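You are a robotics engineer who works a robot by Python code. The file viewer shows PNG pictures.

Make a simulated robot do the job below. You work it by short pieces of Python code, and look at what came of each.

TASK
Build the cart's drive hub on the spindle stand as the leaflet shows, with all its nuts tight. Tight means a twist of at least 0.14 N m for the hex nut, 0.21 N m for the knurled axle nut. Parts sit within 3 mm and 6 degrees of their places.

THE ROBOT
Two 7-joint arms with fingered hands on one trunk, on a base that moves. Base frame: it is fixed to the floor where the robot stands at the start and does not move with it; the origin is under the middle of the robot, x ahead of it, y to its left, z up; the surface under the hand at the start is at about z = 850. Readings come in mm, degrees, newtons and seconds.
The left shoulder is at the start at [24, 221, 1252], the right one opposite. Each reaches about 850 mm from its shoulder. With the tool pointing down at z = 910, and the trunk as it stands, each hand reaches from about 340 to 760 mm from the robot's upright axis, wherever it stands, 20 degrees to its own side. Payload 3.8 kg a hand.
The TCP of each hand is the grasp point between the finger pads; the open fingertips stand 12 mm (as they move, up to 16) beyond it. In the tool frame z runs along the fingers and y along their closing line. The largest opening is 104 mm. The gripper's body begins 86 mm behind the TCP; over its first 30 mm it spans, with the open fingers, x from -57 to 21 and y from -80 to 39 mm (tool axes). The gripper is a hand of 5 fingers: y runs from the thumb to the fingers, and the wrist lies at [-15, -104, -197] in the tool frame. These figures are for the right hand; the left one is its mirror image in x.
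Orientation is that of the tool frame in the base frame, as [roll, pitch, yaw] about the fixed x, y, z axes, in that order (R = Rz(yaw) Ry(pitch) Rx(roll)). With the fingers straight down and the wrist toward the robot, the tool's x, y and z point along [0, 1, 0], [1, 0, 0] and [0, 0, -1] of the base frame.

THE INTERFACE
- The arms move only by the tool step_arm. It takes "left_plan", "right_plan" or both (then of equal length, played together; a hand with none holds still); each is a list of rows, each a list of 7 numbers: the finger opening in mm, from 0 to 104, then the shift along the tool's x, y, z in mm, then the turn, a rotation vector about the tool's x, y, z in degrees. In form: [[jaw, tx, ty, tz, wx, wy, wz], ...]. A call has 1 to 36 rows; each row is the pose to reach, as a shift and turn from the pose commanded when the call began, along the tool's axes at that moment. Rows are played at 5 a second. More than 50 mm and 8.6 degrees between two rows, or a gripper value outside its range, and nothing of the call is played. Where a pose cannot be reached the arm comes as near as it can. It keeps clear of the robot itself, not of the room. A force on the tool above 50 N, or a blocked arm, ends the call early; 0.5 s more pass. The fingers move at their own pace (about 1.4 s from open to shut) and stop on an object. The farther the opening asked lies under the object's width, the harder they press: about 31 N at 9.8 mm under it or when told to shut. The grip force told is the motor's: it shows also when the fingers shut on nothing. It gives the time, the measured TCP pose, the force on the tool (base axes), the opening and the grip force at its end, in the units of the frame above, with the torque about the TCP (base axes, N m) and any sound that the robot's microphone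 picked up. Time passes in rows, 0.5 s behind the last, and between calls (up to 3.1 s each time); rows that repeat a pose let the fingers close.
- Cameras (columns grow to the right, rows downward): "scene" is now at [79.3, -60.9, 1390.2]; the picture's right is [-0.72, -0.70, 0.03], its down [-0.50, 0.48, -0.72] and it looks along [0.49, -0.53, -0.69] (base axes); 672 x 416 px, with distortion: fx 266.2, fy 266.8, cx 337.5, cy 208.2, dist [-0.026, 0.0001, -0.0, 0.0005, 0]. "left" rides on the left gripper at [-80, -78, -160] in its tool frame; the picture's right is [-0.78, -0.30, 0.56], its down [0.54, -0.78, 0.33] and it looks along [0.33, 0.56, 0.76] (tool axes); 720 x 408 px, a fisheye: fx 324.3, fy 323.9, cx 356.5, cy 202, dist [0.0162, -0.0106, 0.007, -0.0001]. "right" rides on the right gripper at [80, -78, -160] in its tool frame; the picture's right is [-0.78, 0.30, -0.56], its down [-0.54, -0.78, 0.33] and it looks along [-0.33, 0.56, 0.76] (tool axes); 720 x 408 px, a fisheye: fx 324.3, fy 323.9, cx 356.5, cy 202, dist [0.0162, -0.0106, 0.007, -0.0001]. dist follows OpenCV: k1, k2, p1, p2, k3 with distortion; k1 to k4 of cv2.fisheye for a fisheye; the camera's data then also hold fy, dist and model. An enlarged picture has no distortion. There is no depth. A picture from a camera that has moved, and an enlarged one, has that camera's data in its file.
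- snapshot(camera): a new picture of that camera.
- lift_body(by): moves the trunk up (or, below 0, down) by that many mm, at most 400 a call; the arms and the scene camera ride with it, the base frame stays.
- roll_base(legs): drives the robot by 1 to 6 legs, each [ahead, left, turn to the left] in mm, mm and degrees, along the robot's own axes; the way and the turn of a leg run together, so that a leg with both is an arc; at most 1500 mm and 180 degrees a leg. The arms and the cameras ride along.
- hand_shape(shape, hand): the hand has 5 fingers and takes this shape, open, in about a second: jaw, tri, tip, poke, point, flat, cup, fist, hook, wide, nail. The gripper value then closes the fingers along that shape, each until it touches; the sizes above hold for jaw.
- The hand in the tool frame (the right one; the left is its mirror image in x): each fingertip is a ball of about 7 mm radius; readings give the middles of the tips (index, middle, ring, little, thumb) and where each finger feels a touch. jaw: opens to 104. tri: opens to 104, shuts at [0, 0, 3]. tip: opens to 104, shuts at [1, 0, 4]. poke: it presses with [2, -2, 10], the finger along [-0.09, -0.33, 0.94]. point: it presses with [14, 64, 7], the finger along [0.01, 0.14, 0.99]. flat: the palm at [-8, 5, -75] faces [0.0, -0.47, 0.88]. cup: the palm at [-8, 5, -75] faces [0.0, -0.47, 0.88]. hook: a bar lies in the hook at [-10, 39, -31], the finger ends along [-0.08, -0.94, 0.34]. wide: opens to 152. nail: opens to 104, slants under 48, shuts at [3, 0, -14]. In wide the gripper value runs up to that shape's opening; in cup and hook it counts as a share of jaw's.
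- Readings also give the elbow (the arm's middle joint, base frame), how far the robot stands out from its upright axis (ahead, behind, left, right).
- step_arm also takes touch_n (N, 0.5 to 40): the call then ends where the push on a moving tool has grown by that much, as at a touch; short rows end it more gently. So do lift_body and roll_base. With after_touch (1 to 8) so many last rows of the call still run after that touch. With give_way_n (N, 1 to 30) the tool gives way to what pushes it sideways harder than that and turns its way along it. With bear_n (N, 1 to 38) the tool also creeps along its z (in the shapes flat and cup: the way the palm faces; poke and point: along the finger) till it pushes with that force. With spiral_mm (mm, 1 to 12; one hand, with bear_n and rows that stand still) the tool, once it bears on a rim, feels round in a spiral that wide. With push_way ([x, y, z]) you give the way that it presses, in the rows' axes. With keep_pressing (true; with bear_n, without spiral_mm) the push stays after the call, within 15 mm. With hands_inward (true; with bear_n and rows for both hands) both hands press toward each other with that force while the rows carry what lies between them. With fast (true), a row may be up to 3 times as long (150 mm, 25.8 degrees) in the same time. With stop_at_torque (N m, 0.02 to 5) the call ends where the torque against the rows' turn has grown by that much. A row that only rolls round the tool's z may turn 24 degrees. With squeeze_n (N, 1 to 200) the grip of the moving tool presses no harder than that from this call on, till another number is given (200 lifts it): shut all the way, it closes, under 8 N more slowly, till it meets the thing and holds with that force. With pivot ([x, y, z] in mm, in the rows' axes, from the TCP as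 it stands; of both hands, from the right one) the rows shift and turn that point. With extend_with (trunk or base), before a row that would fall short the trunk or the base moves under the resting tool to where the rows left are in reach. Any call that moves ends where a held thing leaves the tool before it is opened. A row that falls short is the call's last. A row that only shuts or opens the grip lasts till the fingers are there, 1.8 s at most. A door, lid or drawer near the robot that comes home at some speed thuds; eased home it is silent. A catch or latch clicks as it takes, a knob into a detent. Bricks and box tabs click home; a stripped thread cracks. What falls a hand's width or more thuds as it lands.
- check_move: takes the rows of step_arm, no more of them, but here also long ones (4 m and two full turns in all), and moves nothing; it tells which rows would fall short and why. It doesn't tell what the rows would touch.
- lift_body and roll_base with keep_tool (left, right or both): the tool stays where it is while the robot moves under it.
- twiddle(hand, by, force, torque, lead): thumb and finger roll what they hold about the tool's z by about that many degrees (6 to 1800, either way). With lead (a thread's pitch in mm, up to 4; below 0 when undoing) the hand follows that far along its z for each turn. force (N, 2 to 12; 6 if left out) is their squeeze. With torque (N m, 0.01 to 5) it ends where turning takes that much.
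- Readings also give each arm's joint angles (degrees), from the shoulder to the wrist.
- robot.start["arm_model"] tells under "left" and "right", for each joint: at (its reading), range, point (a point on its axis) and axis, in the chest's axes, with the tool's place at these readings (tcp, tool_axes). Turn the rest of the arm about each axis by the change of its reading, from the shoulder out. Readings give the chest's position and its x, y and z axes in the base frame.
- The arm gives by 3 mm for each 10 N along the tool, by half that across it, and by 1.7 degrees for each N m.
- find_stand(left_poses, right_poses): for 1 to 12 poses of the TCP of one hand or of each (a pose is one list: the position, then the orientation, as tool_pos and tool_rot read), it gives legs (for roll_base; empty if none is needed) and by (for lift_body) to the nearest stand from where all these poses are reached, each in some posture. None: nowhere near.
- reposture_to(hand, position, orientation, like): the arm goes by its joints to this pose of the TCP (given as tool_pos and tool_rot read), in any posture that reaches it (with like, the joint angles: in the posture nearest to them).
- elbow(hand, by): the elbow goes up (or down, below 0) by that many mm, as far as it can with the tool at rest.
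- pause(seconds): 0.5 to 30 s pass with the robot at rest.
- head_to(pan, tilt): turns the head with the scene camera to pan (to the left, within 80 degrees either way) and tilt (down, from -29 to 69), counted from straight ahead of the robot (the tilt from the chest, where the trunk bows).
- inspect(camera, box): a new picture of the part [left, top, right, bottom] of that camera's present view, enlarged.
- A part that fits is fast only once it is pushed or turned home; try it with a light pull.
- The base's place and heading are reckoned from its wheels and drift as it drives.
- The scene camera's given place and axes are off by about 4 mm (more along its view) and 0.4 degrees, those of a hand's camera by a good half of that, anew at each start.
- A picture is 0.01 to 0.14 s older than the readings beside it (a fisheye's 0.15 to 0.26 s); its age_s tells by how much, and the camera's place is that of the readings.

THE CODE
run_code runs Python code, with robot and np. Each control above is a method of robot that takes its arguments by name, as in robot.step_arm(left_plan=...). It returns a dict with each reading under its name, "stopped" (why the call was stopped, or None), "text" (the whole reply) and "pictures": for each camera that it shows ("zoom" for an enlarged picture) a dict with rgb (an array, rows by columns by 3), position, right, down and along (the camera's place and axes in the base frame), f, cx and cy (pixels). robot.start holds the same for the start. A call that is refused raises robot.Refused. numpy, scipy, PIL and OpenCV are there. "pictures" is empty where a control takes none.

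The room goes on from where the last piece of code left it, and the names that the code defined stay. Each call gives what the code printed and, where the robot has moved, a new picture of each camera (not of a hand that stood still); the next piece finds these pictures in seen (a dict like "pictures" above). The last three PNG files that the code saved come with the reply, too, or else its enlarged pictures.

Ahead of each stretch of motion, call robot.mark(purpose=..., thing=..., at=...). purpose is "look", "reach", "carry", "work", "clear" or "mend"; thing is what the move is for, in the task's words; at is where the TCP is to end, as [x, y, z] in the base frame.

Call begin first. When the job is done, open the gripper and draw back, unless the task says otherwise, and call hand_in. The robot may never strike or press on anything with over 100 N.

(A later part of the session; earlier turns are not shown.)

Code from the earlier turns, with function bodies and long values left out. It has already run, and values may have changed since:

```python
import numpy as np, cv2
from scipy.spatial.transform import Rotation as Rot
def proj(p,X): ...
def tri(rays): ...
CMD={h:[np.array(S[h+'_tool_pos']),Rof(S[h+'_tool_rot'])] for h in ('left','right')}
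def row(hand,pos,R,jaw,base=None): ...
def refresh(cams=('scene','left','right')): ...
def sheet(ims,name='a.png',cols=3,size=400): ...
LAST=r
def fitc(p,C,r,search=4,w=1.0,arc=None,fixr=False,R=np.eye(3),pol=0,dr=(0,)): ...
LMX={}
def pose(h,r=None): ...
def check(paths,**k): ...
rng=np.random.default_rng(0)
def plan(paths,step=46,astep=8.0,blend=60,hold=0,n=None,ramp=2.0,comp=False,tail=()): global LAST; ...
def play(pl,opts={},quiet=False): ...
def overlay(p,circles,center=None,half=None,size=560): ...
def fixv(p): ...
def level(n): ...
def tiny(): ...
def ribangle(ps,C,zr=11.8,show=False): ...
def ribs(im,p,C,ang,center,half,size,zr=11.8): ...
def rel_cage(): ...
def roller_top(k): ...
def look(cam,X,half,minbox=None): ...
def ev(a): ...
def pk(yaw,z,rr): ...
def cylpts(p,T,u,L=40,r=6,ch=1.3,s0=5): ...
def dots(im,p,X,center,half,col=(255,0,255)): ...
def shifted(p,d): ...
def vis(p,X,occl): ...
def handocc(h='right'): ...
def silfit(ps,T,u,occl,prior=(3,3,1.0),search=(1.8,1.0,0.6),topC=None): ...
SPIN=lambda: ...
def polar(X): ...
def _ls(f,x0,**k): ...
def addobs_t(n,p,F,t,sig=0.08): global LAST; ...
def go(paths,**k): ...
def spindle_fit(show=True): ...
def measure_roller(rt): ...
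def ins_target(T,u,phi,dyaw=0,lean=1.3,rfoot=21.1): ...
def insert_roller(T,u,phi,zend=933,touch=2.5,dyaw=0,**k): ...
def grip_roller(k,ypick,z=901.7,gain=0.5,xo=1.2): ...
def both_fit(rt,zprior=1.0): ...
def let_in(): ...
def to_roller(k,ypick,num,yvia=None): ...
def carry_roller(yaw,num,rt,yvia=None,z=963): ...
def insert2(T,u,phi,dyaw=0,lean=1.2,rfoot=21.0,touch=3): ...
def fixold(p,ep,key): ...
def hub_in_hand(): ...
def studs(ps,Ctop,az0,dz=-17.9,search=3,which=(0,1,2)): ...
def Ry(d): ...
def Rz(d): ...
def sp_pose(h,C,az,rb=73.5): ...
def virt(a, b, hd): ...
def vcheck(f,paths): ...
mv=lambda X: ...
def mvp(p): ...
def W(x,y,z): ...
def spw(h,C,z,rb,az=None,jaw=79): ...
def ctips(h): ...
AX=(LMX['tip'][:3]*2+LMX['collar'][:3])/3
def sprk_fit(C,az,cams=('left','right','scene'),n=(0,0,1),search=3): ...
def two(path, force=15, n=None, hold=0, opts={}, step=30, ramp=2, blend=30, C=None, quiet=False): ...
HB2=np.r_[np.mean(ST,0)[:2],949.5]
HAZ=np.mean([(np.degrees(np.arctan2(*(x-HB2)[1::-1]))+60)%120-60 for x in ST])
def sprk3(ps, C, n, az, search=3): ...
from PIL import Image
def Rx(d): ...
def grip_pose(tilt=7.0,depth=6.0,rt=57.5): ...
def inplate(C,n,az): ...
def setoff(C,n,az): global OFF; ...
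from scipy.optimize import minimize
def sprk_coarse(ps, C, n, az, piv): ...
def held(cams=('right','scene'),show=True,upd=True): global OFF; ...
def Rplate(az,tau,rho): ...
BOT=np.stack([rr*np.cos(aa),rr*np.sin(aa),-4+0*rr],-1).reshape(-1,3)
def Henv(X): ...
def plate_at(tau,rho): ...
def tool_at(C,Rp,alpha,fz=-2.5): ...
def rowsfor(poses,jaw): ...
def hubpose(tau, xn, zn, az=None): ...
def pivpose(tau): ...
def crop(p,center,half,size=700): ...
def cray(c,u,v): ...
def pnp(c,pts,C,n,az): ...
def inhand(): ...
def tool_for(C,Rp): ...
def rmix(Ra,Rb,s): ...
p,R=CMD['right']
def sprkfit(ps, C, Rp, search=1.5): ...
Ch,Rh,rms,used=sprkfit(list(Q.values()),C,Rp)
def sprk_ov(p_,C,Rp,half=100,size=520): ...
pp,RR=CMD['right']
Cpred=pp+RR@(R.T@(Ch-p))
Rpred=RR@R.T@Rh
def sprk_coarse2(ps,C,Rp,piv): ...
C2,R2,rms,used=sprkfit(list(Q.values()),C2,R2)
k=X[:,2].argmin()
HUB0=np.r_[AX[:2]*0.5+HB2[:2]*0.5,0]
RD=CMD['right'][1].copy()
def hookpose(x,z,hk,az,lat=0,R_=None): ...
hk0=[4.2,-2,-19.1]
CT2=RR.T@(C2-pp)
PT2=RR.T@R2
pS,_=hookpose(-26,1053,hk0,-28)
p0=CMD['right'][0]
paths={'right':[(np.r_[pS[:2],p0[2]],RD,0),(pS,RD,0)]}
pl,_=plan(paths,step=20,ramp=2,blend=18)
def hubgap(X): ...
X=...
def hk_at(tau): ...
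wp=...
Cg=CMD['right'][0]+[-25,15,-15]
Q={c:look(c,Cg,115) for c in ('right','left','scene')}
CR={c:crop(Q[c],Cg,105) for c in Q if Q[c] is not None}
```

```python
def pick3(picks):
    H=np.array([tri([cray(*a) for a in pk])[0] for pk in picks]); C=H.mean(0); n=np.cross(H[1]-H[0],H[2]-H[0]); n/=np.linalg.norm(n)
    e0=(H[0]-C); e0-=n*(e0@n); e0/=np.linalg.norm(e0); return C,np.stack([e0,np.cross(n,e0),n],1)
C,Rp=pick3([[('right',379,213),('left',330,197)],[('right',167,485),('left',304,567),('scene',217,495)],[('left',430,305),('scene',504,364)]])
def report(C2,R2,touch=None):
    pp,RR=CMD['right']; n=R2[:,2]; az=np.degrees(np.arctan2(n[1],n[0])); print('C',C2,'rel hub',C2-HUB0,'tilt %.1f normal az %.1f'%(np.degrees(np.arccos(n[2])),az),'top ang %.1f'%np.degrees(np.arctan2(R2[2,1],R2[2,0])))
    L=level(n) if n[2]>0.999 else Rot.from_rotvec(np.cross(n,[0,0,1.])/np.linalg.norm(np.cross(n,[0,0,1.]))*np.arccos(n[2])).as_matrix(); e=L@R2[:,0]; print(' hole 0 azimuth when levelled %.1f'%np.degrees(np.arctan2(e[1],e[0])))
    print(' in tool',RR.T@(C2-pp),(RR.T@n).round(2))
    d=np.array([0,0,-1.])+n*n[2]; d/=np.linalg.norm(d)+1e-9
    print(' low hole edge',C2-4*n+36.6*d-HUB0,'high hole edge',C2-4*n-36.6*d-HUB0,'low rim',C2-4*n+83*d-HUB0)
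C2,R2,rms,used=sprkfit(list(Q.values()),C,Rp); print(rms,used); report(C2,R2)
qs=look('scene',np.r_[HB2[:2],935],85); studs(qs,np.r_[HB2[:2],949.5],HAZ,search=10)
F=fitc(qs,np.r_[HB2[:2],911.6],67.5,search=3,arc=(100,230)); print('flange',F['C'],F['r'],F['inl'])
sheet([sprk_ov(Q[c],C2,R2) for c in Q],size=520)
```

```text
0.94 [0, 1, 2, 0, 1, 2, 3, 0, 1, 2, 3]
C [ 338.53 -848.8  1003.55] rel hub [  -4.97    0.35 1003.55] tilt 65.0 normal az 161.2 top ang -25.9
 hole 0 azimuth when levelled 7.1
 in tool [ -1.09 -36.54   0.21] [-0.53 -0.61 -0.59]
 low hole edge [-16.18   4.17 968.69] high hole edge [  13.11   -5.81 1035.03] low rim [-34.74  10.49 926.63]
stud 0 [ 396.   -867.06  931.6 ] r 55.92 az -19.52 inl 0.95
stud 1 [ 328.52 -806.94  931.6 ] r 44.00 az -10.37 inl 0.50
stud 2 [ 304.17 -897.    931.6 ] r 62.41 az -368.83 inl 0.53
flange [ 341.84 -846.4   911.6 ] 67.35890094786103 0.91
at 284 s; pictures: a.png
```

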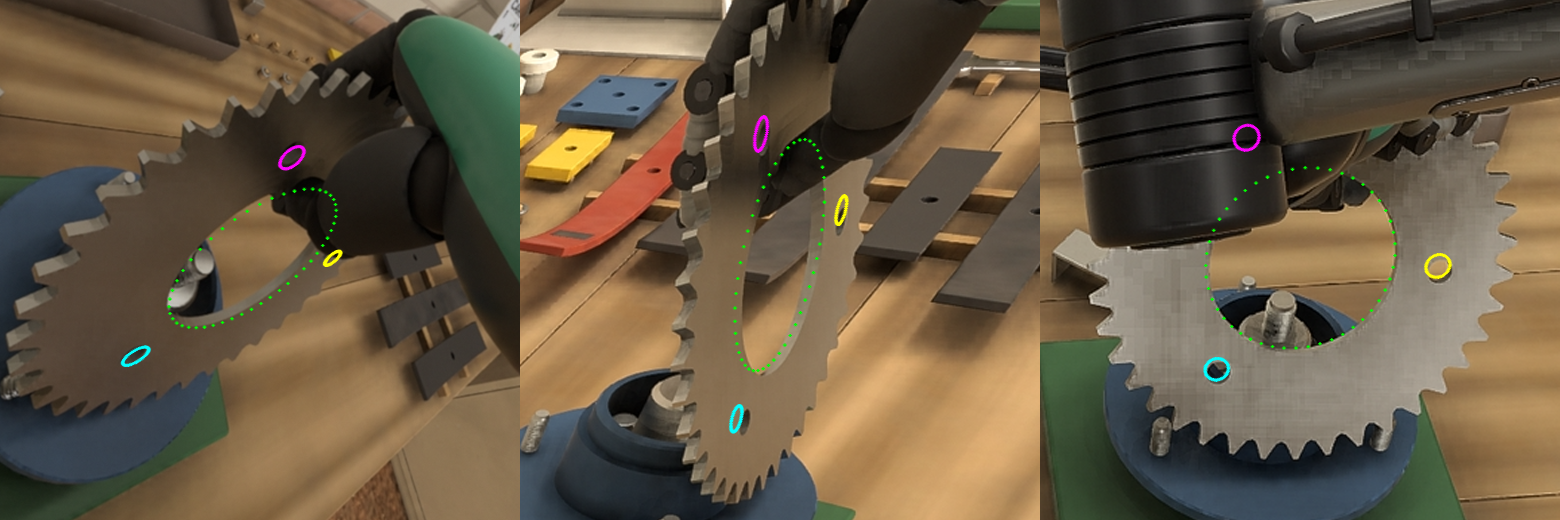

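```python
ph=[('scene',217,495),('left',304,567)]; 
for nm in (['scene'],['scene','left']):
    C3,R3,rms,used=sprkfit([Q[c] for c in nm],C,Rp,search=3); print(nm,rms,used); report(C3,R3)
F=fitc(qs,LMX['tip'],4.96,search=4,fixr=True); print('spindle tip',F['C'],F['inl'],'was',LMX['tip'])
ql=look('left',np.r_[HB2[:2],925],90)
sheet([overlay(qs,[(np.r_[HB2[:2],911.6],68),(np.r_[HB2[:2],949.5],31.5),(LMX['tip'],5)]+[(np.r_[HB2[:2],931.6]+54*ev(HAZ+120*k),3) for k in range(3)],np.r_[HB2[:2],925],85,700),
       overlay(ql,[(np.r_[HB2[:2],911.6],68),(np.r_[HB2[:2],949.5],31.5),(LMX['tip'],5)]+[(np.r_[HB2[:2],931.6]+54*ev(HAZ+120*k),3) for k in range(3)],np.r_[HB2[:2],925],85,700)],cols=2,size=700)
```

```text
['scene'] 0.45 [0, 2, 3]
C [ 336.14 -847.35 1007.09] rel hub [  -7.36    1.8  1007.09] tilt 61.1 normal az 165.4 top ang -23.3
 hole 0 azimuth when levelled 8.7
 in tool [ -2.54 -37.87  -3.85] [-0.58 -0.53 -0.62]
 low hole edge [-21.09   5.38 973.12] high hole edge [  13.15   -3.55 1037.2 ] low rim [-42.8   11.04 932.5 ]
['scene', 'left'] 1.0 [0, 1, 2, 3, 1, 2, 3]
C [ 336.54 -848.36 1002.58] rel hub [  -6.96    0.79 1002.58] tilt 63.8 normal az 162.1 top ang -25.3
 hole 0 azimuth when levelled 7.4
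 in tool [ -2.16 -38.45   0.73] [-0.54 -0.59 -0.6 ]
 low hole edge [-18.92   4.64 967.98] high hole edge [  11.84   -5.27 1033.65] low rim [-38.43  10.93 926.35]
Traceback (most recent call last):
  File "code141", line 5, in <module>
    F=fitc(qs,LMX['tip'],4.96,search=4,fixr=True); print('spindle tip',F['C'],F['inl'],'was',LMX['tip'])
  File "code16", line 28, in fitc
    I=np.nan_to_num(sample(p,C+g[:,None,None]*R[:,0]+g[None,:,None]*R[:,1],1.0)); gx=np.gradient(I,axis=0); gy=np.gradient(I,axis=1)
                             ~^~~~~~~~~~~~~~~~~~~~~~
ValueError: operands could not be broadcast together with shapes (4,) (110,1,3)
at 284 s; pictures: none, as the robot has not moved
```

```python
TIP=np.array(LMX['tip'][:3])
F=fitc(qs,TIP,4.96,search=4,fixr=True); print('spindle tip',F['C'],F['inl'],'was',TIP)
ql=look('left',np.r_[HB2[:2],925],90)
cs=[(np.r_[HB2[:2],911.6],68),(np.r_[HB2[:2],949.5],31.5),(TIP,5)]+[(np.r_[HB2[:2],931.6]+54*ev(HAZ+120*k),3) for k in range(3)]
sheet([overlay(qs,cs,np.r_[HB2[:2],925],85,700),overlay(ql,cs,np.r_[HB2[:2],925],85,700)],cols=2,size=700)
```

```text
spindle tip [ 343.5  -848.36  977.24] 0.8 was [ 343.41 -848.44  977.24]
at 284 s; pictures: a.png
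```

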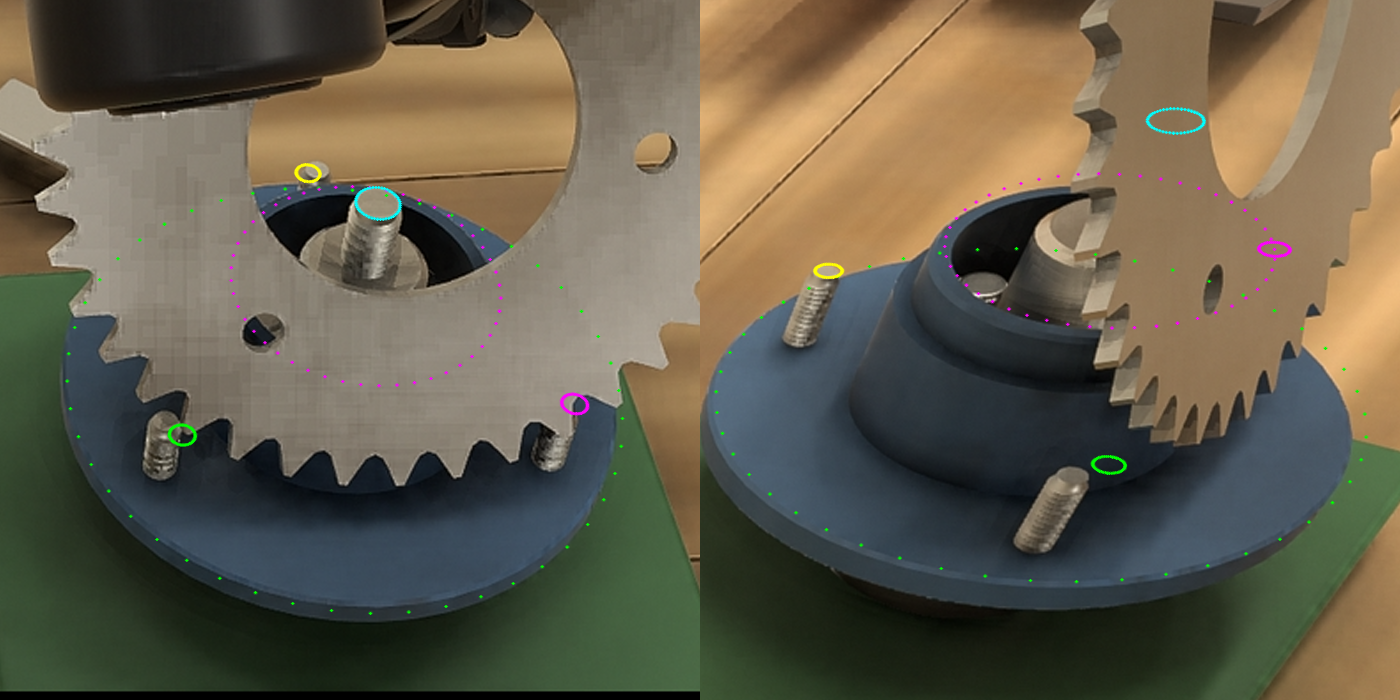

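```python
pm,Rm=pose('right'); pc,Rc=CMD['right']
C3,R3,rms,used=sprkfit([Q['scene'],Q['left']],C,Rp,search=3)
hk=np.array([4.2,-12.2,-26.]); print('hook now',pm+Rm@hk-HUB0)
def Rpl(tau,lowaz,a0=25.): return Rplate(lowaz-180,tau,0)@Rz(a0)
PT=Rm.T@Rpl(62.5,163); CT=hk-PT@(36.6*ev(-25)+[0,0,-2.5])
print('in-hand centre',CT,'normal',PT[:,2])
def drape(tau,s,lowaz,dz=0):
    Rp_=Rpl(tau,lowaz); u=Rp_@ev(-25); rim=HUB0+31.5*ev(lowaz)+[0,0,949.5+dz]
    far=rim+s*u; Cc=far-36.6*u+4*Rp_[:,2]; R_=Rp_@PT.T; return Cc-R_@CT,R_,Cc,Rp_
DR=[(62.5,97,163),(55,95,158),(48,92,152),(42,87,147),(36,80,143),(32,74.5,141)]
for d in DR:
    p_,R_,Cc,Rp_=drape(*d); X=Cc+BOT@Rp_.T; tipsw=p_+np.array(LAST['right_fingertips'])[[0,1,4]]@R_.T
    print(d,'TCP',p_,Rot.from_matrix(R_).as_euler('xyz',degrees=True).round(0),'gap %.1f'%hubgap(X),'tips gap %.1f'%hubgap(tipsw),'MCP %.1f'%hubgap((p_+R_@[2,-31,-49])[None]))
print('now',pm,pc)
r=robot.check_move(**rowsfor([drape(*d)[:2] for d in DR],0)); print('\n'.join(l for l in r['text'].split('\n') if 'fingertips' not in l))
tiny()
```

```text
hook now [   9.09   -3.66 1037.42]
in-hand centre [ -0.59 -38.28  -0.65] normal [-0.55 -0.58 -0.6 ]
(62.5, 97, 163) TCP [ 362.24 -872.93 1016.81] [160.  10.  40.] gap 0.1 tips gap 45.1 MCP 75.6
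(55, 95, 158) TCP [ 366.74 -877.16 1007.24] [167.  14.  37.] gap 0.1 tips gap 41.2 MCP 69.9
(48, 92, 152) TCP [ 367.7  -881.57  996.83] [173.  17.  33.] gap 0.6 tips gap 38.0 MCP 63.5
(42, 87, 147) TCP [ 365.5  -884.03  986.11] [179.  20.  29.] gap 0.1 tips gap 34.6 MCP 56.3
(36, 80, 143) TCP [ 361.25 -884.14  974.59] [-175.   23.   27.] gap 0.5 tips gap 22.8 MCP 47.9
(32, 74.5, 141) TCP [ 357.63 -882.81  966.95] [-171.   25.   27.] gap 0.6 tips gap 14.3 MCP 41.9
now [ 359.9 -873.1 1018. ] [ 362.89 -873.04 1016.02]
every row is in reach
at 284 s; pictures: scene, a.png
```

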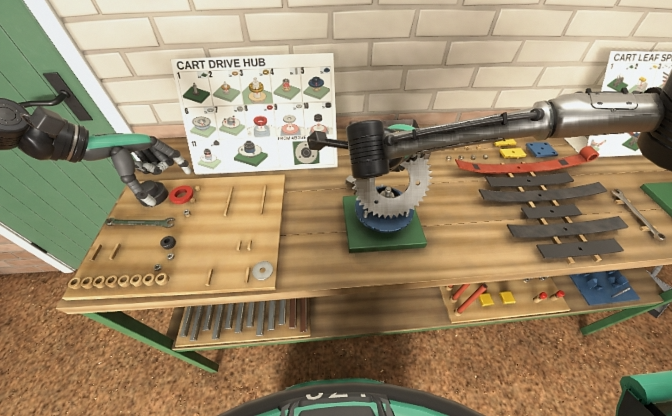

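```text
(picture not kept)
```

```python
wps=[drape(*d)[:2] for d in DR[1:5]]
robot.mark(purpose='carry',thing='sprocket, laid over the hub',at=[float(v) for v in wps[-1][0]])
r=go({'right':[(p_,R_,0) for p_,R_ in wps]},step=5,astep=3.5,ramp=1,blend=5,hold=2,opts=dict(squeeze_n=7,touch_n=12))
print(np.array(LAST['right_fingertips']))
refresh(); Cg=HUB0+[0,0,960]
Q={c:look(c,Cg,110) for c in ('right','left','scene')}; CR={c:crop(Q[c],Cg,100) for c in Q if Q[c] is not None}
for c in CR: Image.fromarray((255*(CR[c][0]/255.)**0.8).astype(np.uint8)).save(c+'_c.png')
```

```text
t=287.0 stopped=None
 right pos [362.7, -883.2, 975.7] rot [-175.0, 23.0, 27.7] F [-1.6, 0.8, -1.2] M [0.09, 0.13, 0.04] gap 3.1 grip 7.3 q [92, 23, -103, 80, 64, -104, 95]
 left_mean force: [-0.23, 0.19, 0.12] | right_mean force: [-2.06, 0.7, -0.33] | right_touch: [[6.8, 20.9, -54.3], [-10.1, 28.4, -45.6], [-23.0, 20.0, -32.2], -, [3.5, -13.7, -25.9]]
  meas-cmd [1.45 0.94 1.11] cmd [ 361.25 -884.14  974.59] rows 14
  meas-target [1.45 0.94 1.11]
[[  8.3   4.4   2.6]
 [ -8.9   2.9   1.2]
 [-25.5  -4.  -66.5]
 [-37.3  -5.  -70. ]
 [ -1.3  -5.8   1.7]]
at 287 s; pictures: scene, right, right_c.png, left_c.png, scene_c.png
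```

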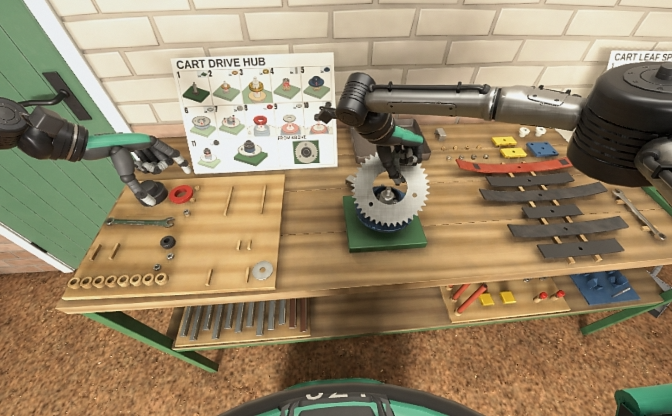

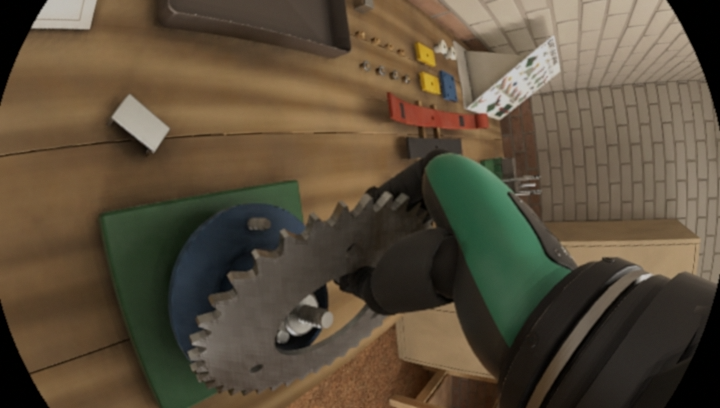

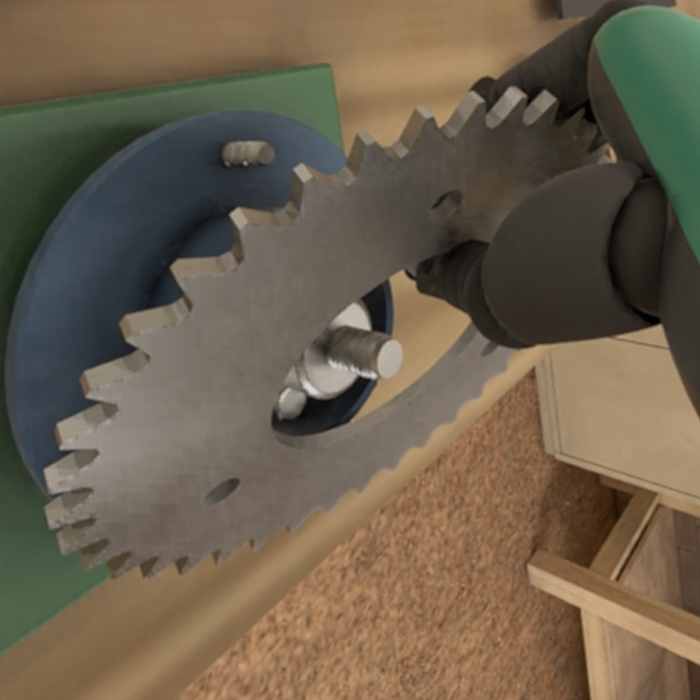

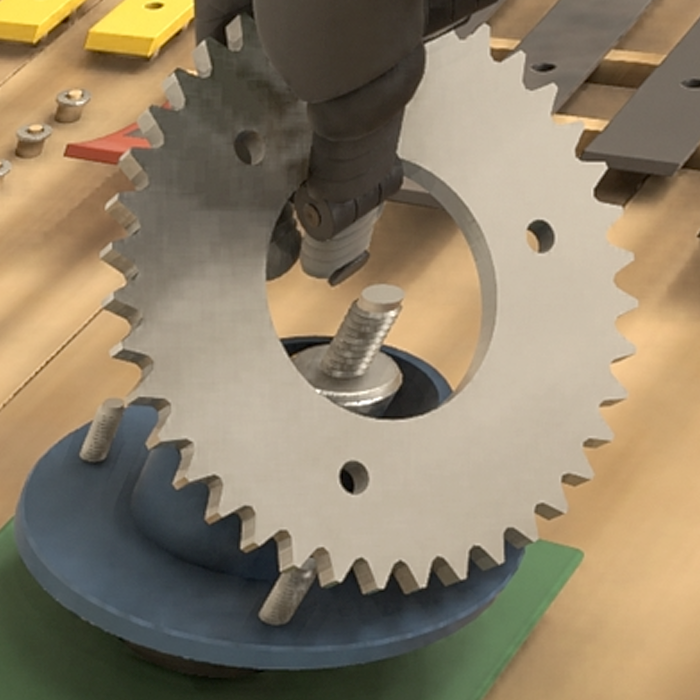

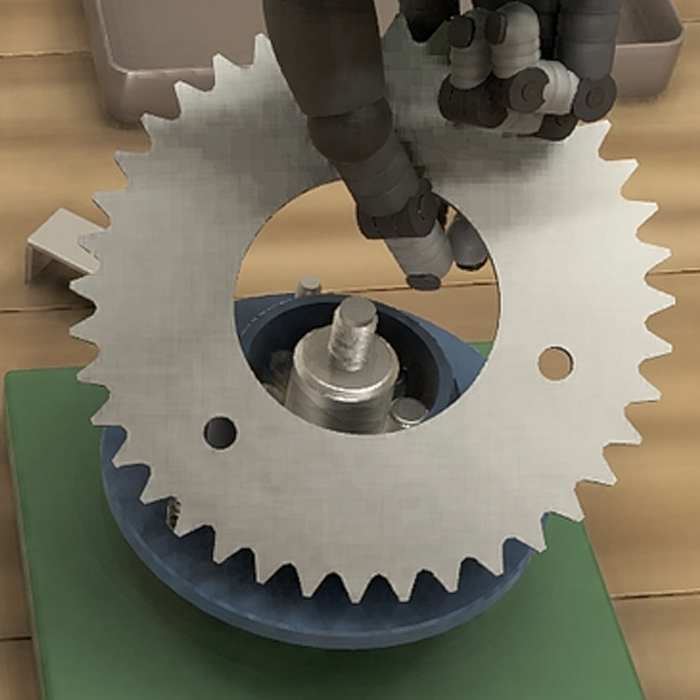

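```python
_,_,Cc,Rp_=drape(*DR[4])
C3,R3=sprk_coarse2([Q['scene']],Cc,Rp_,Cc)
for nm in (['scene'],['left'],['scene','left']):
    C4,R4,rms,used=sprkfit([Q[c] for c in nm],C3,R3,search=3); print(nm,rms,used); report(C4,R4)
    if nm==['scene']: C5,R5=C4,R4
studs(Q['scene'],np.r_[HB2[:2],949.5],HAZ,search=8,which=(0,)); studs(Q['left'],np.r_[HB2[:2],949.5],HAZ,search=8,which=(0,)); studs(Q['right'],np.r_[HB2[:2],949.5],HAZ,search=8,which=(0,))
sheet([sprk_ov(Q[c],C5,R5) for c in Q],size=520)
```

```text
['scene'] 0.36 [0, 1, 2, 3]
C [ 344.93 -852.07  975.98] rel hub [  1.43  -2.92 975.98] tilt 35.1 normal az 139.2 top ang -26.7
 hole 0 azimuth when levelled -14.0
 in tool [ -0.28 -35.99   1.5 ] [-0.51 -0.59 -0.63]
 low hole edge [-19.49  15.12 951.64] high hole edge [ 25.85 -23.96 993.77] low rim [-48.24  39.88 924.93]
['left'] 0.13 [1, 2, 3]
C [ 342.1  -851.44  976.97] rel hub [ -1.4   -2.3  976.97] tilt 35.4 normal az 138.3 top ang -26.9
 hole 0 azimuth when levelled -14.8
 in tool [ -2.72 -37.84   1.6 ] [-0.51 -0.59 -0.63]
 low hole edge [-21.96  16.01 952.53] high hole edge [ 22.62 -23.69 994.89] low rim [-50.22  41.18 925.68]
['scene', 'left'] 0.55 [0, 1, 2, 3, 1, 2, 3]
C [ 342.8  -850.46  978.73] rel hub [ -0.7   -1.32 978.73] tilt 34.2 normal az 140.5 top ang -25.8
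 hole 0 azimuth when levelled -13.8
 in tool [ -2.41 -38.55  -0.39] [-0.52 -0.57 -0.63]
 low hole edge [-22.32  16.53 954.86] high hole edge [ 24.39 -22.02 995.98] low rim [-51.92  40.96 928.8 ]
stud 0 [ 395.66 -867.74  931.6 ] r 55.83 az -20.29 inl 0.72
stud 0 [ 387.84 -866.55  931.6 ] r 48.11 az -22.19 inl 0.69
stud 0 [ 400.64 -863.7   931.6 ] r 59.36 az -14.96 inl 0.68
at 287 s; pictures: a.png
```

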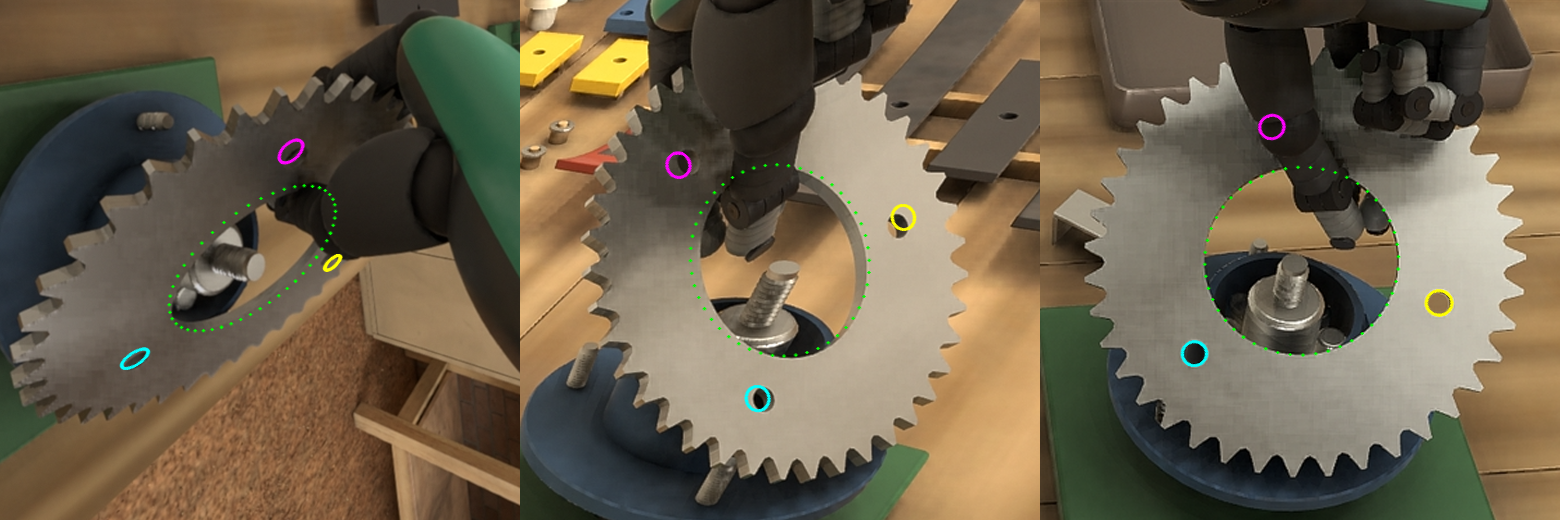

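```python
p0,R0=CMD['right']
hookw=p0+R0@np.array([3.5,-13.7,-25.9])
Qz=Rz(-4); hook1=HUB0*[1,1,0]+Qz@(hookw-HUB0)+6.0*ev(135)+[0,0,-9.5]
R1=Qz@R0; p1=hook1-R1@np.array([3.5,-13.7,-25.9])
tw=p1+np.array(LAST['right_fingertips'])[[0,1,4]]@R1.T; print('hook',hook1-HUB0,'tips',tw-HUB0,[round(hubgap(t[None]),1) for t in tw])
robot.mark(purpose='carry',thing='sprocket, laid over the hub',at=[float(v) for v in p1])
r=go({'right':[(p1,R1,0)]},step=3,astep=2,ramp=1,hold=3,opts=dict(touch_n=8))
print(np.array(LAST['right_fingertips']))
refresh(); Cg=HUB0+[0,0,955]
Q={c:look(c,Cg,110) for c in ('right','left','scene')}; CR={c:crop(Q[c],Cg,100,520) for c in Q if Q[c] is not None}
Cc=p1+R1@(R0.T@(C5-p0)); Rp_=R1@R0.T@R5
C3,R3=sprk_coarse2([Q['scene']],Cc,Rp_,Cc)
for nm in (['scene'],['left']):
    C4,R4,rms,used=sprkfit([Q[c] for c in nm],C3,R3,search=3); print(nm,rms,used); report(C4,R4)
sheet([CR[c][0] for c in CR],size=520)
```

```text
hook [ 18.98 -15.85 988.53] tips [[ 18.65 -33.16 959.15]
 [  4.1  -37.95 967.23]
 [  7.14 -27.14 964.46]] [np.float64(11.7), np.float64(18.9), np.float64(15.0)]
t=289.0 stopped=None
 right pos [355.3, -881.2, 966.0] rot [-175.0, 22.9, 23.7] F [-2.3, 0.0, -0.8] M [0.05, 0.13, 0.09] gap 2.7 grip 7.0 q [90, 22, -103, 80, 64, -105, 99]
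 left_mean force: [0.14, -0.13, 0.08] | right_mean force: [-1.58, -0.02, -0.45] | right_touch: [[7.0, 20.8, -55.0], [-10.6, 27.8, -45.2], [-23.5, 21.2, -32.0], -, [4.0, -12.8, -25.2]]
  meas-cmd [ 0.78 -0.15  0.91] cmd [ 354.52 -881.05  965.09] rows 9
  meas-target [ 0.78 -0.15  0.91]
[[  8.5   5.8   3. ]
 [ -8.9   2.9   1.2]
 [-25.2  -3.8 -65.8]
 [-37.3  -5.  -70. ]
 [ -0.4  -6.3   1.5]]
['scene'] 0.2 [0, 1, 2, 3]
C [ 340.44 -847.12  966.12] rel hub [ -3.06   2.02 966.12] tilt 35.2 normal az 133.1 top ang -27.7
 hole 0 azimuth when levelled -19.2
 in tool [  0.12 -36.71   1.78] [-0.5  -0.6  -0.63]
 low hole edge [-21.9   22.17 941.73] high hole edge [ 18.94 -21.5  983.97] low rim [-47.79  49.84 914.96]
['left'] 0.13 [1, 2, 3]
C [ 340.65 -844.92  965.26] rel hub [ -2.85   4.23 965.26] tilt 34.2 normal az 139.7 top ang -22.3
 hole 0 azimuth when levelled -18.0
 in tool [  1.43 -38.62   2.31] [-0.55 -0.56 -0.62]
 low hole edge [-24.23  22.33 941.37] high hole edge [ 21.97 -16.78 982.54] low rim [-53.51  47.12 915.28]
at 289 s; pictures: scene, right, a.png
```

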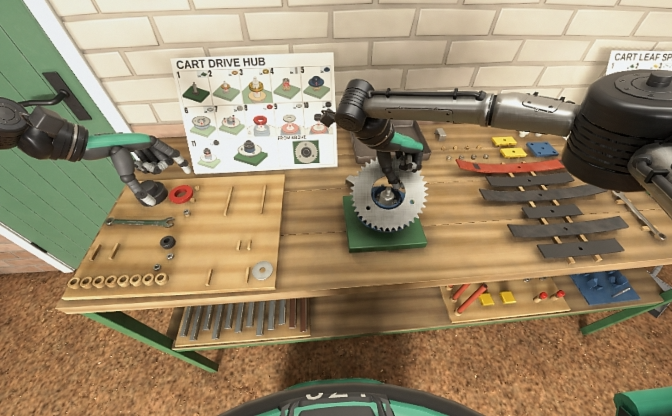

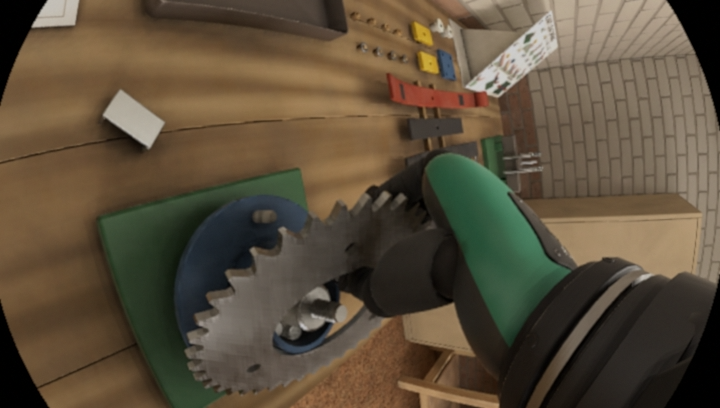

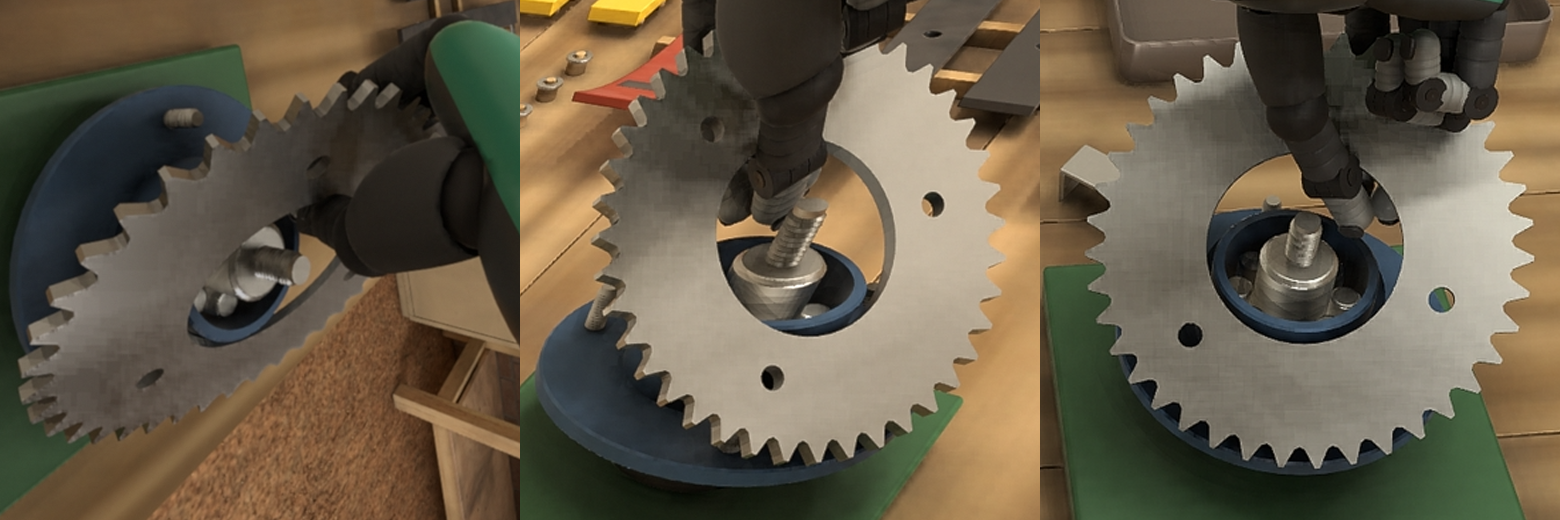

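```python
p0,R0=CMD['right']; tb0=p0+R0@np.array([-0.4,-7.5,2]); print('thumb',tb0-HUB0)
tb1=HUB0+23*ev(-66)+[0,0,965.5]
N=14; rows=[]
for i in range(1,N+1):
    s=i/N; jaw=4+s*(66-4); R_=R0@Rx(11*min(1,s*1.25))
    tb=tb0+(tb1-tb0)*min(1,s*1.5); pp=tb-R_@np.array([0,-(jaw/2+7.3),3]); rows.append(row('right',pp,R_,jaw,CMD['right']))
    if i%2==0:
        ix=pp+R_@[9,jaw/2+7,4]; md=pp+R_@[-9,jaw/2+7,4]; ip=pp+R_@[0,-(jaw/2+7.3)-12,-18.5]
        print('jaw %.0f'%jaw,'index',(ix-HUB0).round(0),'gap %.0f'%hubgap(ix[None]),'middle',(md-HUB0).round(0),'thumb gap %.0f IP gap %.0f'%(hubgap(tb[None]),hubgap(ip[None])))
rows+=[rows[-1]]*2
r=robot.check_move(right_plan=rows); print('every row is in reach' in r['text'])
```

```text
thumb [  7.16 -25.26 963.96]
jaw 13 index [ 24. -46. 957.] gap 22 middle [  9. -53. 964.] thumb gap 13 IP gap 14
jaw 22 index [ 28. -54. 955.] gap 29 middle [ 12. -60. 962.] thumb gap 13 IP gap 15
jaw 31 index [ 30. -61. 953.] gap 35 middle [ 15. -68. 960.] thumb gap 12 IP gap 15
jaw 39 index [ 33. -68. 950.] gap 39 middle [ 18. -75. 957.] thumb gap 12 IP gap 16
jaw 48 index [ 35. -76. 947.] gap 38 middle [ 20. -82. 954.] thumb gap 12 IP gap 17
jaw 57 index [ 37. -84. 943.] gap 40 middle [ 22. -90. 950.] thumb gap 12 IP gap 17
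jaw 66 index [ 40. -92. 941.] gap 44 middle [ 24. -99. 948.] thumb gap 12 IP gap 17
True
at 289 s; pictures: scene
```

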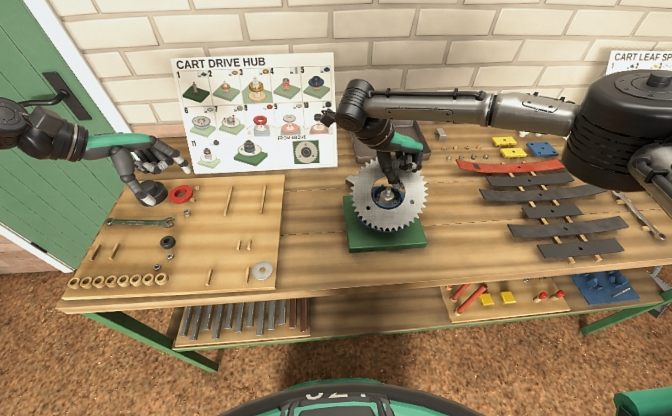

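```python
robot.mark(purpose='carry',thing='sprocket, let down onto the hub',at=[float(v) for v in pp])
r=play({'right_plan':rows})
refresh(); Cg=HUB0+[0,0,935]
Q={c:look(c,Cg,110) for c in ('right','left','scene')}; CR={c:crop(Q[c],Cg,100,520) for c in Q if Q[c] is not None}
sheet([CR[c][0] for c in CR],size=520)
```

```text
t=292.3 stopped=None
 right pos [363.8, -907.2, 958.5] rot [-164.6, 22.8, 23.6] F [0.1, 0.2, 0.2] M [0.01, 0.0, 0.02] gap 63.9 grip 0.1 q [88, 23, -99, 69, 70, -102, 90]
 left_mean force: [0.43, 0.0, -0.19] | right_mean force: [0.34, -0.2, 0.37]
  meas-cmd [-1.96  0.54  0.33] cmd [ 365.76 -907.74  958.17] rows 16
at 292 s; pictures: scene, right, a.png
```

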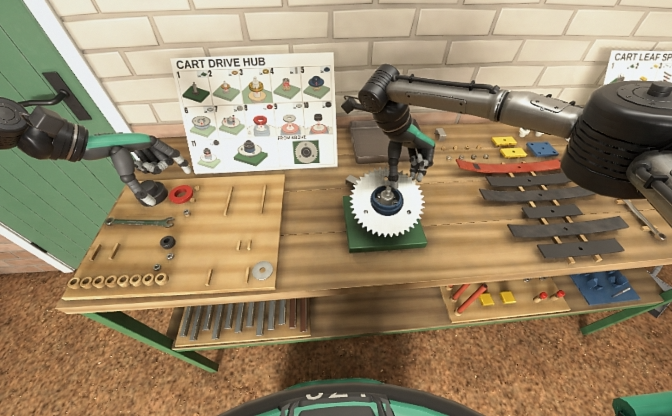

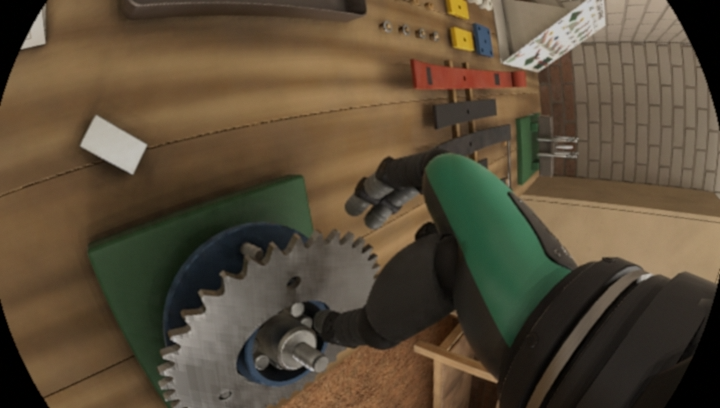

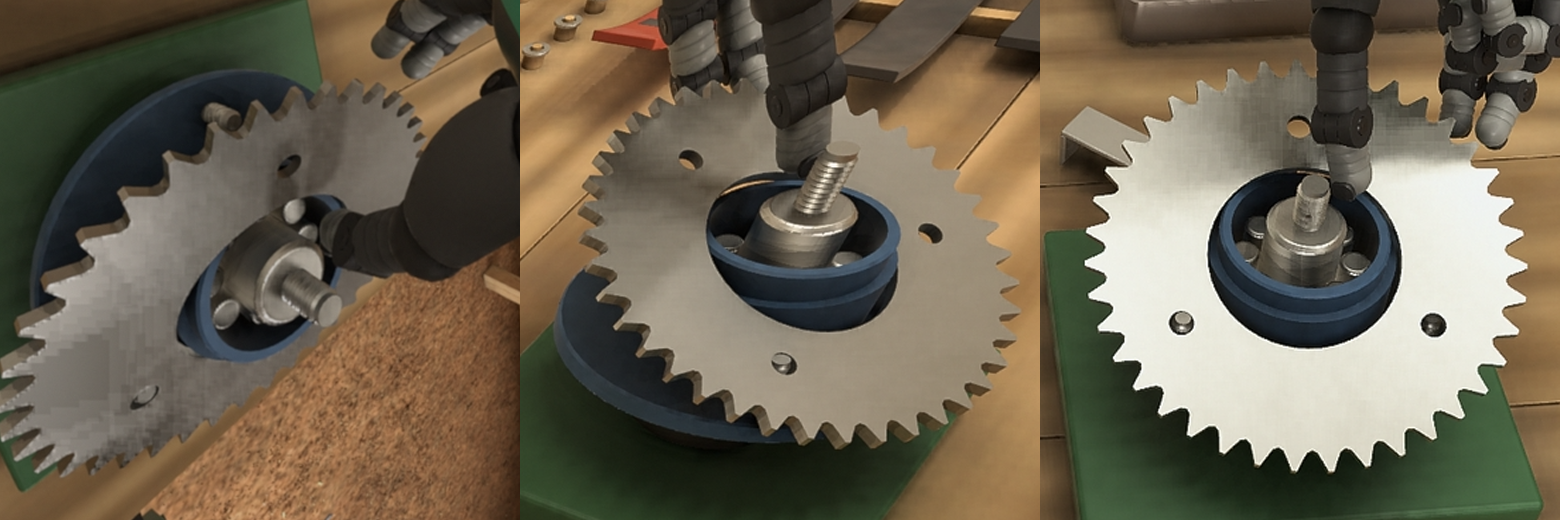

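```python
Rg=Rpl(18,160,0); Rg=Rplate(-20,18,0); Cg=HUB0+[-2,0,941]
C3,R3=sprk_coarse2([Q['scene']],Cg,Rg,Cg)
for nm in (['scene'],['left'],['right'],['scene','left']):
    try:
        C4,R4,rms,used=sprkfit([Q[c] for c in nm],C3,R3,search=3); print(nm,rms,used); report(C4,R4)
        if nm==['scene']: C5,R5=C4,R4
    except Exception as e: print(nm,e)
sheet([sprk_ov(Q[c],C5,R5) for c in Q],size=520)
```

```text
['scene'] 0.12 [0, 1, 2, 3]
C [ 339.69 -847.65  942.08] rel hub [ -3.81   1.5  942.08] tilt 21.0 normal az 151.6 top ang -5.4
 hole 0 azimuth when levelled -23.0
 in tool [  6.22 -59.1   31.92] [-0.57 -0.48 -0.67]
 low hole edge [-32.61  17.05 925.22] high hole edge [ 27.52 -15.41 951.46] low rim [-70.72  37.63 908.58]
['left'] 0.12 [0, 1, 2, 3]
C [ 338.88 -848.04  940.1 ] rel hub [ -4.62   1.1  940.1 ] tilt 21.3 normal az 152.4 top ang -4.3
 hole 0 azimuth when levelled -23.3
 in tool [  6.15 -58.47  34.  ] [-0.57 -0.48 -0.66]
 low hole edge [-33.53  16.23 923.05] high hole edge [ 26.88 -15.38 949.7 ] low rim [-71.82  36.27 906.16]
['right'] 0.14 [0, 1, 2]
C [ 340.19 -848.41  942.14] rel hub [ -3.31   0.73 942.14] tilt 21.1 normal az 151.9 top ang -5.0
 hole 0 azimuth when levelled -23.1
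 in tool [  6.33 -58.26  31.57] [-0.57 -0.48 -0.67]
 low hole edge [-32.16  16.13 925.23] high hole edge [ 28.08 -16.02 951.59] low rim [-70.35  36.51 908.53]
['scene', 'left'] 0.77 [0, 1, 2, 3, 0, 1, 2, 3]
C [ 340.17 -847.97  941.22] rel hub [ -3.32   1.17 941.22] tilt 21.3 normal az 151.9 top ang -5.2
 hole 0 azimuth when levelled -22.9
 in tool [  6.84 -58.45  32.43] [-0.57 -0.48 -0.67]
 low hole edge [-32.11  16.54 924.18] high hole edge [ 28.04 -15.56 950.82] low rim [-70.24  36.89 907.29]
at 292 s; pictures: a.png
```

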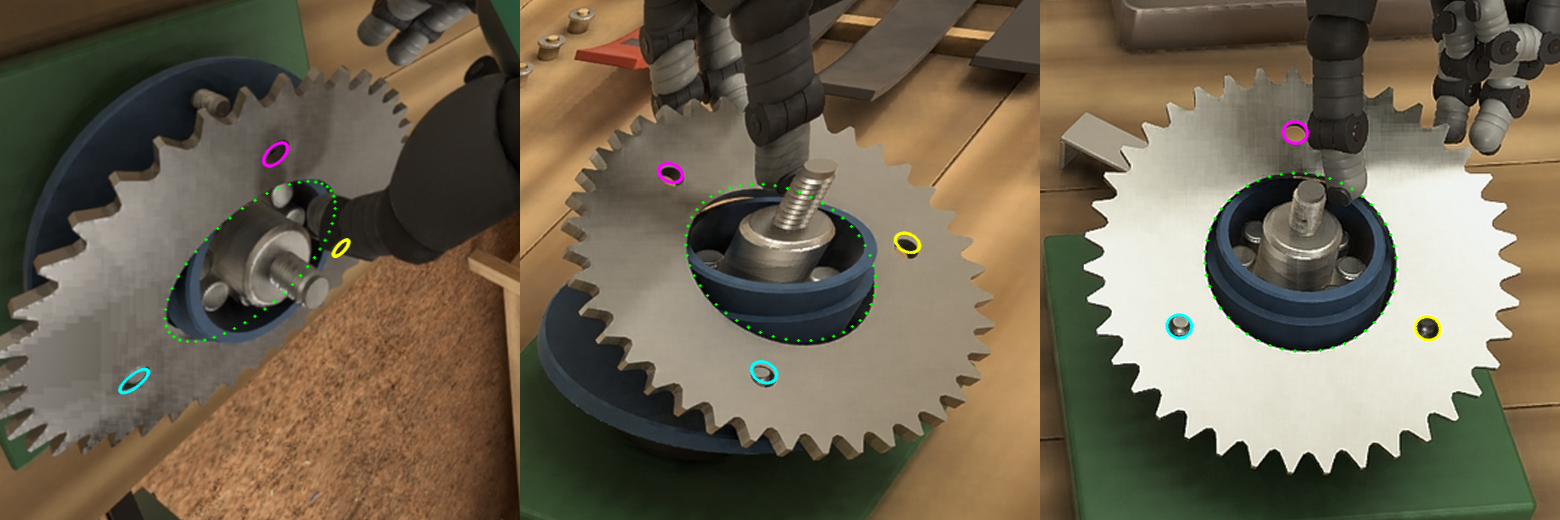

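```python
p0,R0=CMD['right']; tho=np.array(LAST['right_fingertips'])[4]; tb0=p0+R0@tho
tP=HUB0+68*ev(-29)
w=[tb0+[0,0,16]+4*ev(-40),tP+[0,0,986]]
robot.mark(purpose='work',thing='sprocket, pressed level onto the studs',at=[float(v) for v in tP+[0,0,950]-R0@tho])
r=go({'right':[(t-R0@tho,R0,66) for t in w]+[(tP+[0,0,982]-R0@tho,R0,66)]},step=16,ramp=1,blend=8,quiet=True)
r=go({'right':[(tP+[0,0,950]+2*ev(-29)-R0@tho,R0,66)]},step=4,ramp=1,hold=2,opts=dict(touch_n=15))
refresh(); Cg=HUB0+[0,0,930]
Q={c:look(c,Cg,110) for c in ('right','left','scene')}; CR={c:crop(Q[c],Cg,100,520) for c in Q if Q[c] is not None}
sheet([CR[c][0] for c in CR],size=520)
```

```text
t=296.6 stopped=None
 right pos [417.3, -918.5, 942.5] rot [-164.5, 22.8, 23.5] F [0.8, 0.6, 0.9] M [0.02, 0.02, -0.03] gap 64.5 grip 0.1 q [86, 10, -100, 42, 69, -96, 78]
 left_mean force: [-0.12, 0.0, -0.12] | right_mean force: [0.02, 0.02, 1.22] | right_touch: [-, -, -, -, [2.2, -37.8, 8.6]]
  meas-cmd [-0.5   1.27  0.15] cmd [ 417.8  -919.77  942.35] rows 12
  meas-target [-0.5   1.27  0.15]
at 297 s; pictures: scene, right, a.png
```

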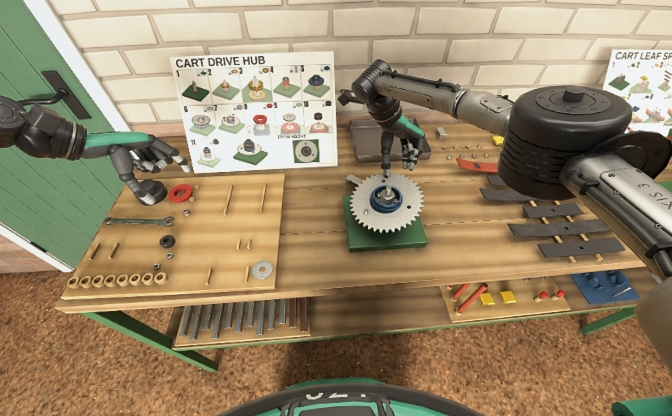

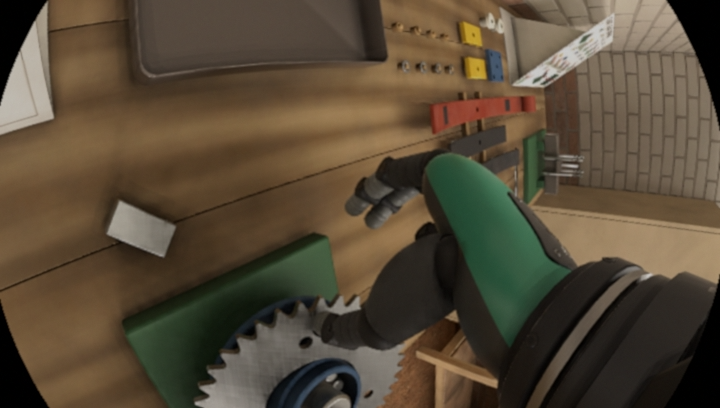

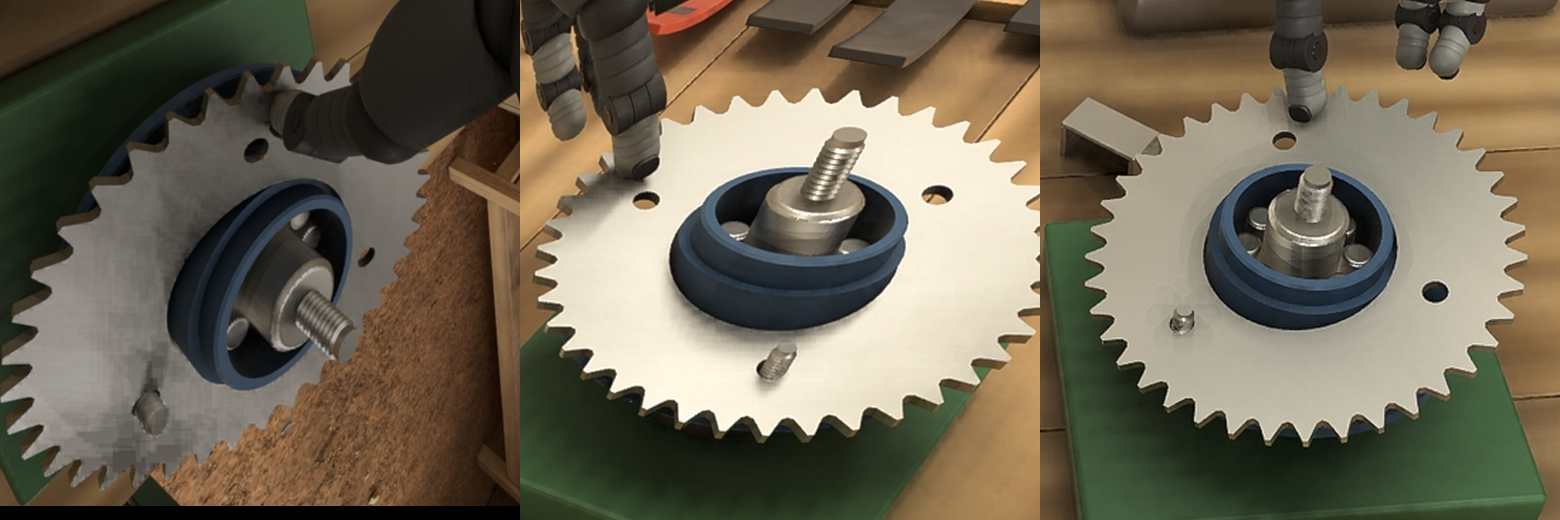

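```python
Rg=Rplate(-75,15,0)@Rz(52); Cg=HUB0+[0,0,936]
C3,R3=sprk_coarse2([Q['scene'],Q['left']],Cg,Rg,Cg)
for nm in (['scene'],['left'],['right']):
    try:
        C4,R4,rms,used=sprkfit([Q[c] for c in nm],C3,R3,search=3); print(nm,rms,used); report(C4,R4)
        if nm==['scene']: C5,R5=C4,R4
    except Exception as e: print(nm,e)
F=fitc(Q['scene'],np.r_[HB2[:2],949.5],27.8,search=3,fixr=True); print('hub top',F['C']-HUB0,F['inl']); studs(Q['scene'],np.r_[HB2[:2],949.5],-21,search=5,which=(1,))
sheet([sprk_ov(Q[c],C5,R5) for c in Q],size=520)
```

```text
['scene'] 0.12 [0, 1, 2, 3]
C [ 345.09 -848.54  934.98] rel hub [  1.59   0.61 934.98] tilt 13.6 normal az 90.9 top ang -67.6
 hole 0 azimuth when levelled -21.5
 in tool [-32.53 -84.95  46.28] [-0.29 -0.46 -0.84]
 low hole edge [  1.03  35.23 922.47] high hole edge [  2.19 -35.9  939.71] low rim [  0.29  80.32 911.53]
['left'] 0.14 [0, 1, 2, 3]
C [ 344.45 -849.1   932.84] rel hub [  0.96   0.05 932.84] tilt 13.4 normal az 92.3 top ang -65.9
 hole 0 azimuth when levelled -21.8
 in tool [-32.44 -84.08  48.4 ] [-0.3  -0.46 -0.84]
 low hole edge [ -0.43  34.7  920.46] high hole edge [  2.42 -36.45 937.44] low rim [ -2.23  79.8  909.7 ]
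['right'] 0.15 [0, 1, 2, 3]
C [ 345.26 -848.14  935.54] rel hub [  1.77   1.01 935.54] tilt 13.3 normal az 90.8 top ang -67.5
 hole 0 azimuth when levelled -21.7
 in tool [-32.45 -85.41  45.74] [-0.3  -0.45 -0.84]
 low hole edge [  1.31  35.71 923.25] high hole edge [  2.25 -35.53 940.04] low rim [  0.72  80.87 912.61]
hub top [  1.58  -0.59 949.5 ] 0.7333333333333333
stud 1 [ 330.24 -794.75  931.6 ] r 55.19 az -16.32 inl 0.70
at 297 s; pictures: a.png
```

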